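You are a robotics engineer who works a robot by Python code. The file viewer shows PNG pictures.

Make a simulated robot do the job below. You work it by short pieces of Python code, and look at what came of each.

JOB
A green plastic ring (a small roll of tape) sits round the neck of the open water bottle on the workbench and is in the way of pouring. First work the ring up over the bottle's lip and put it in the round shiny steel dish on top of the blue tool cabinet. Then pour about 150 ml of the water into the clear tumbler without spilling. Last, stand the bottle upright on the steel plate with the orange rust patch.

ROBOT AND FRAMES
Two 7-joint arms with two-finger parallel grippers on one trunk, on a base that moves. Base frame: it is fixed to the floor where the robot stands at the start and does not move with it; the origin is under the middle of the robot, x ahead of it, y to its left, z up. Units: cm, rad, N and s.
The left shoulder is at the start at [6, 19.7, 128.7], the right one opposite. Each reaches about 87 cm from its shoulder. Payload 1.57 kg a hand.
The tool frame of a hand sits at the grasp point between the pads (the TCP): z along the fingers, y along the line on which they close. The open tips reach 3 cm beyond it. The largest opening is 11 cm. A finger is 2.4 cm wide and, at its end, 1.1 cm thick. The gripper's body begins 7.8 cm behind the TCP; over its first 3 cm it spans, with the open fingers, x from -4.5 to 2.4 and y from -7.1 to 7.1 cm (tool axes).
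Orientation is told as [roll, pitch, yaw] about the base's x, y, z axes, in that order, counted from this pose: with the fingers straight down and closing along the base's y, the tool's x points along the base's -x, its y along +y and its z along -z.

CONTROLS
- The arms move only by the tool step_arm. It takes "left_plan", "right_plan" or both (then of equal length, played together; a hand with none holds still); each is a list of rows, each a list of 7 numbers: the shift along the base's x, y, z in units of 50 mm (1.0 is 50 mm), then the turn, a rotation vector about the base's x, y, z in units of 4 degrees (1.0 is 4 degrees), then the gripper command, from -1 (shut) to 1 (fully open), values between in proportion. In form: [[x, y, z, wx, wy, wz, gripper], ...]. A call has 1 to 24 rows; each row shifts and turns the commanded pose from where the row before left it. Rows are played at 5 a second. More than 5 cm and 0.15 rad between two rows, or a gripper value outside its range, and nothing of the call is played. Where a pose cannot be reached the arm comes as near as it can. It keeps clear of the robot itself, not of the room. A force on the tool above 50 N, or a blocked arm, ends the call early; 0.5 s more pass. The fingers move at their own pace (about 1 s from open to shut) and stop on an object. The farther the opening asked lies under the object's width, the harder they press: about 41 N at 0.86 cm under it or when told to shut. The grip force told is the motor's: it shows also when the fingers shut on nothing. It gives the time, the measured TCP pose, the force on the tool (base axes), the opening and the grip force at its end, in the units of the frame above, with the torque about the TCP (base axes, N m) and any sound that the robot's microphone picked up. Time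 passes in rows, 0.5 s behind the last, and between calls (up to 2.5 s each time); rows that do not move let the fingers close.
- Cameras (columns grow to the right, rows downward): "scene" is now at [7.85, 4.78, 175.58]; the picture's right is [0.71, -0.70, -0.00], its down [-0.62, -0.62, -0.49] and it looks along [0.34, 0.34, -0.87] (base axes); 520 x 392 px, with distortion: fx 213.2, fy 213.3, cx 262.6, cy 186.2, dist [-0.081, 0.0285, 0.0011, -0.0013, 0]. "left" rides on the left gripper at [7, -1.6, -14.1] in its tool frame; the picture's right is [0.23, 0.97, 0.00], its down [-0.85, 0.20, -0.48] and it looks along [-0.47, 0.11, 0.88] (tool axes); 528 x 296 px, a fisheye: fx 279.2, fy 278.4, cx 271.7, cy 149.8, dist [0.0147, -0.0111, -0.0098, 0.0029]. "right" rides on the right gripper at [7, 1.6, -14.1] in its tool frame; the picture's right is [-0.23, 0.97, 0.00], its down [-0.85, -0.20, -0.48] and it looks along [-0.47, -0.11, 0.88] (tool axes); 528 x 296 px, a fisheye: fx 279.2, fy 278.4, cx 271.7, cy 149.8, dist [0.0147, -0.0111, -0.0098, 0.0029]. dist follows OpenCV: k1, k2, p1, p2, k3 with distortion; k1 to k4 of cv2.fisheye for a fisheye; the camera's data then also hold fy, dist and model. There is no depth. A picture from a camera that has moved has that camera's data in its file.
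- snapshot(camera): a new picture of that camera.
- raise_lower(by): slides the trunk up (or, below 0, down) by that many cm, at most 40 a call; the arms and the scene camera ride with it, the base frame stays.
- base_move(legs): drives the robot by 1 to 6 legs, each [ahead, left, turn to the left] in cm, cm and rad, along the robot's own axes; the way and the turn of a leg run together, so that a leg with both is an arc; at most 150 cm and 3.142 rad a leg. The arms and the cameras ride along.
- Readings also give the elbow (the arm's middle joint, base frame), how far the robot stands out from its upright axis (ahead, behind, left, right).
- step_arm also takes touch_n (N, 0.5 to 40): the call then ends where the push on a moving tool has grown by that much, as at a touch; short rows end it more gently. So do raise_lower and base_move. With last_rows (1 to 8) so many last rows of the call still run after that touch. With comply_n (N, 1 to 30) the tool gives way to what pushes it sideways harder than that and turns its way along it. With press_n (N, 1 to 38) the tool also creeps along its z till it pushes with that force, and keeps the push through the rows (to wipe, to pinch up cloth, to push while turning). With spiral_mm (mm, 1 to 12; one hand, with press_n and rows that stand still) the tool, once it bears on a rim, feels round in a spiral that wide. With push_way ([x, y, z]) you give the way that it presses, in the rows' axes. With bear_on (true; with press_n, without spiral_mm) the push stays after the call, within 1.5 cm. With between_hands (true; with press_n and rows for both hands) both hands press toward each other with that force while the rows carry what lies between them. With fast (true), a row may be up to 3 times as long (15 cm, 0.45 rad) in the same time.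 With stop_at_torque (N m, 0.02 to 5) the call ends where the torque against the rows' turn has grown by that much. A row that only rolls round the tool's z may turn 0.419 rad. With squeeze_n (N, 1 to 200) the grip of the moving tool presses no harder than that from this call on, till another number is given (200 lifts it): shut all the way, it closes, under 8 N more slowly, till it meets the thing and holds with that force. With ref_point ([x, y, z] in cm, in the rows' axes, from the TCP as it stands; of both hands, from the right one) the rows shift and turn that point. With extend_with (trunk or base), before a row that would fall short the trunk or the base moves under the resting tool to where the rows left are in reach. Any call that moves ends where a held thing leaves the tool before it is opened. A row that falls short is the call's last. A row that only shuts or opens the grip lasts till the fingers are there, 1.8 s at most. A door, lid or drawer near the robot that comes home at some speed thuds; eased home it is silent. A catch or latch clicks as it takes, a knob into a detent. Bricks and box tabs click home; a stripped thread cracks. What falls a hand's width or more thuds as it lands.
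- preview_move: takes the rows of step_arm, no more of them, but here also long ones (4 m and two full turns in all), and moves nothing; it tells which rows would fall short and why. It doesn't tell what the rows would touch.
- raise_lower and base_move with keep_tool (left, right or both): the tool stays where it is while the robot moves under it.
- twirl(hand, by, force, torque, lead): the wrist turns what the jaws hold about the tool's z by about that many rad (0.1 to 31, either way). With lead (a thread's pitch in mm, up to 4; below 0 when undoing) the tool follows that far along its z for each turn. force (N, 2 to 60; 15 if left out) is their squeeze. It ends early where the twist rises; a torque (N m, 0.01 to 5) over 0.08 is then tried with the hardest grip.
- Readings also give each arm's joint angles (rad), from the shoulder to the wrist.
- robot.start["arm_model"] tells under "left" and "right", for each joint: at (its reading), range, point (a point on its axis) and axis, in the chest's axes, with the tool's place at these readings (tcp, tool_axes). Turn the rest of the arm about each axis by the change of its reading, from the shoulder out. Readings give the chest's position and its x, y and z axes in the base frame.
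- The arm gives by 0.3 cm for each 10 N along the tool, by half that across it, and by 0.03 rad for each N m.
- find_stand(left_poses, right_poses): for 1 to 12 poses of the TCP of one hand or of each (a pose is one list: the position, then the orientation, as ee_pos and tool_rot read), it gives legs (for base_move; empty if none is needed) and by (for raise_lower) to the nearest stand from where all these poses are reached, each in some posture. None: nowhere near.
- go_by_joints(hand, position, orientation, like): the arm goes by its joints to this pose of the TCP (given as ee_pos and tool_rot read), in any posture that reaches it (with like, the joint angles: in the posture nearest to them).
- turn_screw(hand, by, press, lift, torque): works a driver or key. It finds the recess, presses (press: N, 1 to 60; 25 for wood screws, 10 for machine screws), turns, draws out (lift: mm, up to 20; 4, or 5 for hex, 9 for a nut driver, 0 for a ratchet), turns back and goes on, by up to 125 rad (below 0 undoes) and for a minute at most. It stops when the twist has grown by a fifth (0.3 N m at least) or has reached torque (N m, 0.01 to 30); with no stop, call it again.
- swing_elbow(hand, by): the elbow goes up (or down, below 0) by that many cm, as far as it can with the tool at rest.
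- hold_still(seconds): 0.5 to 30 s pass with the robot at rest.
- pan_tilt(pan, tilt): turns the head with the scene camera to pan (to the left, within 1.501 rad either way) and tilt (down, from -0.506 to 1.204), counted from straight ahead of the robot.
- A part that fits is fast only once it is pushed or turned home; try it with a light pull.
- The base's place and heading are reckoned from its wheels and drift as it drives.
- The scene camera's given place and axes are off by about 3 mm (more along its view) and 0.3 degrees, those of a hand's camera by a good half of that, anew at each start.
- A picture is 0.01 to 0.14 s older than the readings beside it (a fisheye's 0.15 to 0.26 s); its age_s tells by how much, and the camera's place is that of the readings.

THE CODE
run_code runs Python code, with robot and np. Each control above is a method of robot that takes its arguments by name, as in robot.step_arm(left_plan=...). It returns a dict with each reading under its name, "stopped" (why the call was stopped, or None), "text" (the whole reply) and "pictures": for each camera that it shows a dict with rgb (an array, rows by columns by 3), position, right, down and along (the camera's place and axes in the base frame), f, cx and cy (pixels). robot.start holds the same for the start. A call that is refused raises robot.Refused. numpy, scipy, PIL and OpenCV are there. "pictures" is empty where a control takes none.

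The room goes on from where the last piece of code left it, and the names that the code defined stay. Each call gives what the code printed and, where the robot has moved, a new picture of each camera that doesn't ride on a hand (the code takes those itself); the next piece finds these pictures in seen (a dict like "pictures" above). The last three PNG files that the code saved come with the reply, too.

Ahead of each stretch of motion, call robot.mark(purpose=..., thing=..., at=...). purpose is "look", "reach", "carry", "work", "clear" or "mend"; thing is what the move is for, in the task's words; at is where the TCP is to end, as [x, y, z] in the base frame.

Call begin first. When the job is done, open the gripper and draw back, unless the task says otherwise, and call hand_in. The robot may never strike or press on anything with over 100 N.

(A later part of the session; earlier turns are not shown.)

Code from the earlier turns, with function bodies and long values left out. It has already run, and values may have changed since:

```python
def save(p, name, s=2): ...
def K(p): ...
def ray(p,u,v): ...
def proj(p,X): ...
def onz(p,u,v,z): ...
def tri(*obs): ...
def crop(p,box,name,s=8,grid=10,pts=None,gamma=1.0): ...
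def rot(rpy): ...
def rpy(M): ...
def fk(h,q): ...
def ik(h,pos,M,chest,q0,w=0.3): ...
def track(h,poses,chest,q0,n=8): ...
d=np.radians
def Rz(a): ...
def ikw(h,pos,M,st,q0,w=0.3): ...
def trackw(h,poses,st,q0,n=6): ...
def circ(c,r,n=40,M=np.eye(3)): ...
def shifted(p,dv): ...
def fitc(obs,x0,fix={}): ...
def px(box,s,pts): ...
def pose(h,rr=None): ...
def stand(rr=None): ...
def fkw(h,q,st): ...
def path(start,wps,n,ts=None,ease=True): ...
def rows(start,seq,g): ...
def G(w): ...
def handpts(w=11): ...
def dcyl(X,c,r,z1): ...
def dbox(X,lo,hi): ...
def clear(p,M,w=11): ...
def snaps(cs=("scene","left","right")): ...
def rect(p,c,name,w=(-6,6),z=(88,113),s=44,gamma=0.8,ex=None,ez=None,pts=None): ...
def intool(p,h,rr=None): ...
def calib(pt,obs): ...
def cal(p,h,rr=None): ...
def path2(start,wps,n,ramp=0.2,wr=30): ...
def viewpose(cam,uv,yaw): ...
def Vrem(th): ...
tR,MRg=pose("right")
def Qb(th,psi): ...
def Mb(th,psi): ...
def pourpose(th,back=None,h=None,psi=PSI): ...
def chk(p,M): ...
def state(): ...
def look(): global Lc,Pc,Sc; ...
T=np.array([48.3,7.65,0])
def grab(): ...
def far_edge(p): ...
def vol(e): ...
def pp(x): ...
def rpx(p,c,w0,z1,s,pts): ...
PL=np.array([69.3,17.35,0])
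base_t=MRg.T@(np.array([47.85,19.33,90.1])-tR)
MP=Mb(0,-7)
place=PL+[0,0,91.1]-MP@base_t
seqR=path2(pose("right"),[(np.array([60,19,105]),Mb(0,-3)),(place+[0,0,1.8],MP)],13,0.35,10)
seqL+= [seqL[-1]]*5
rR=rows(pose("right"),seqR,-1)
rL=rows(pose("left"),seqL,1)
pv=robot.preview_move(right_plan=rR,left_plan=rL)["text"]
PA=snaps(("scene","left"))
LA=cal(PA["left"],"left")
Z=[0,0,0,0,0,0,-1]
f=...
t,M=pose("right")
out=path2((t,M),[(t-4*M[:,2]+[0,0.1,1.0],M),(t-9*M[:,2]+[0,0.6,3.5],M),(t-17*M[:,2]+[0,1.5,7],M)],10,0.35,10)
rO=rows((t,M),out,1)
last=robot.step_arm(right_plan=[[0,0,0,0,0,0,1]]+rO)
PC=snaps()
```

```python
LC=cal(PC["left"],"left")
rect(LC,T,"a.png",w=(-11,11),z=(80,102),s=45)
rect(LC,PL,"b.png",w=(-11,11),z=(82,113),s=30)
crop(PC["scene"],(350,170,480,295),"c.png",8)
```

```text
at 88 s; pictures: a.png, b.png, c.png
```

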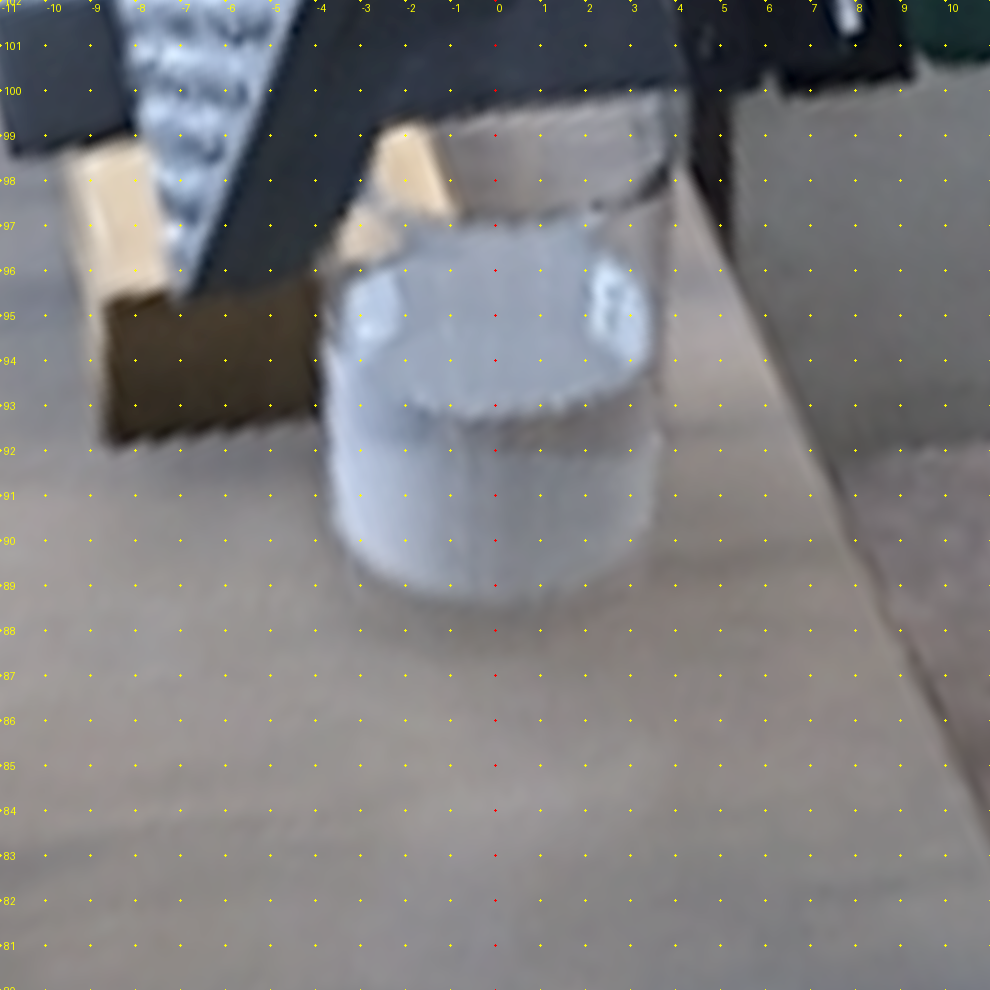

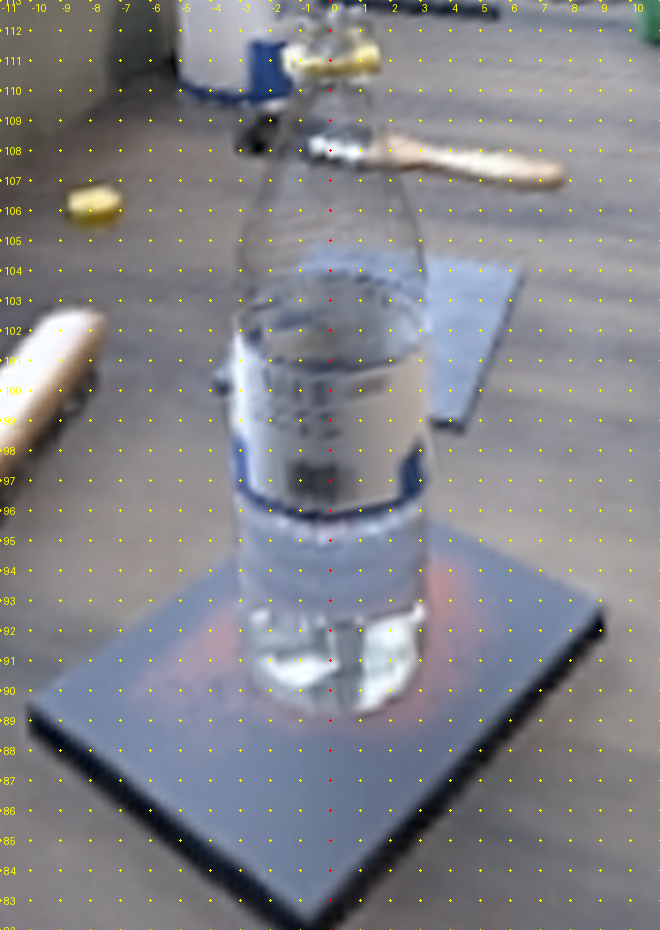

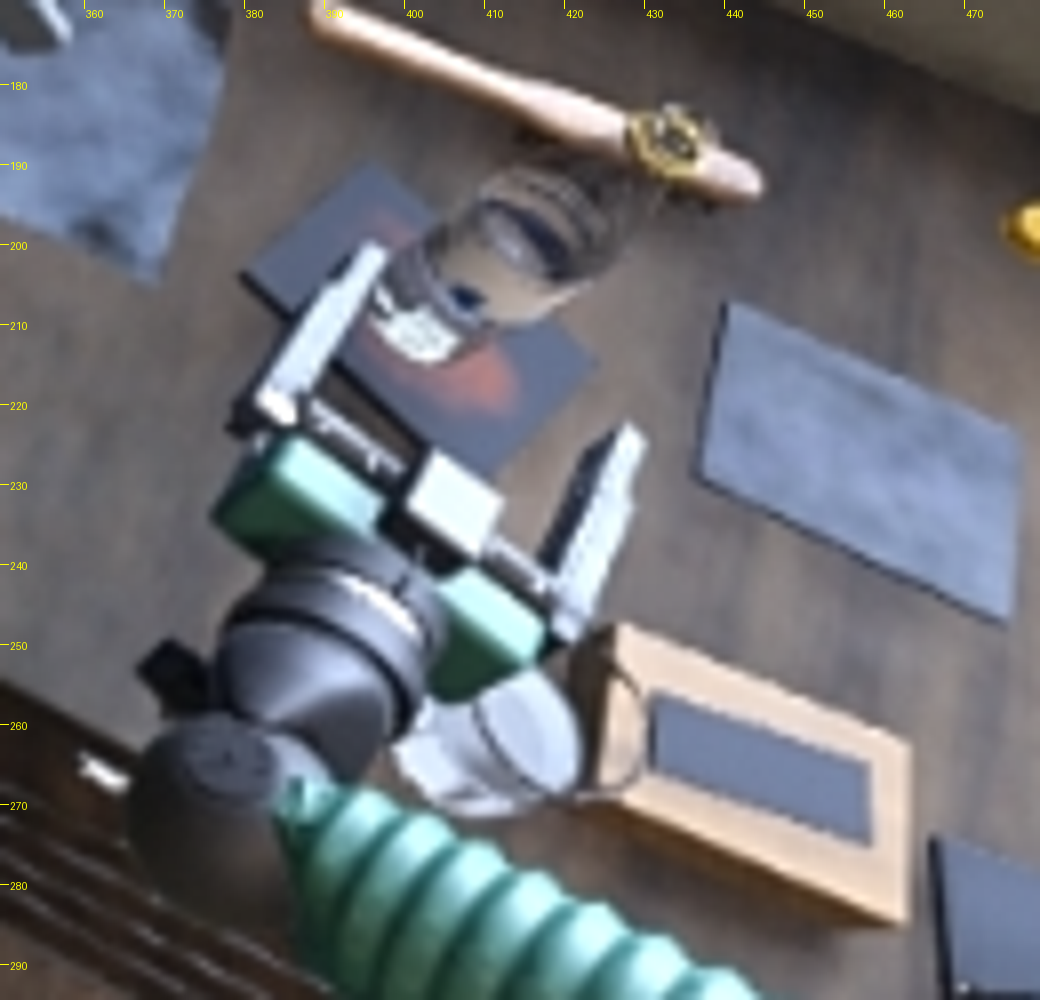

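Request:
hand_in()

```text
Handed in.
```

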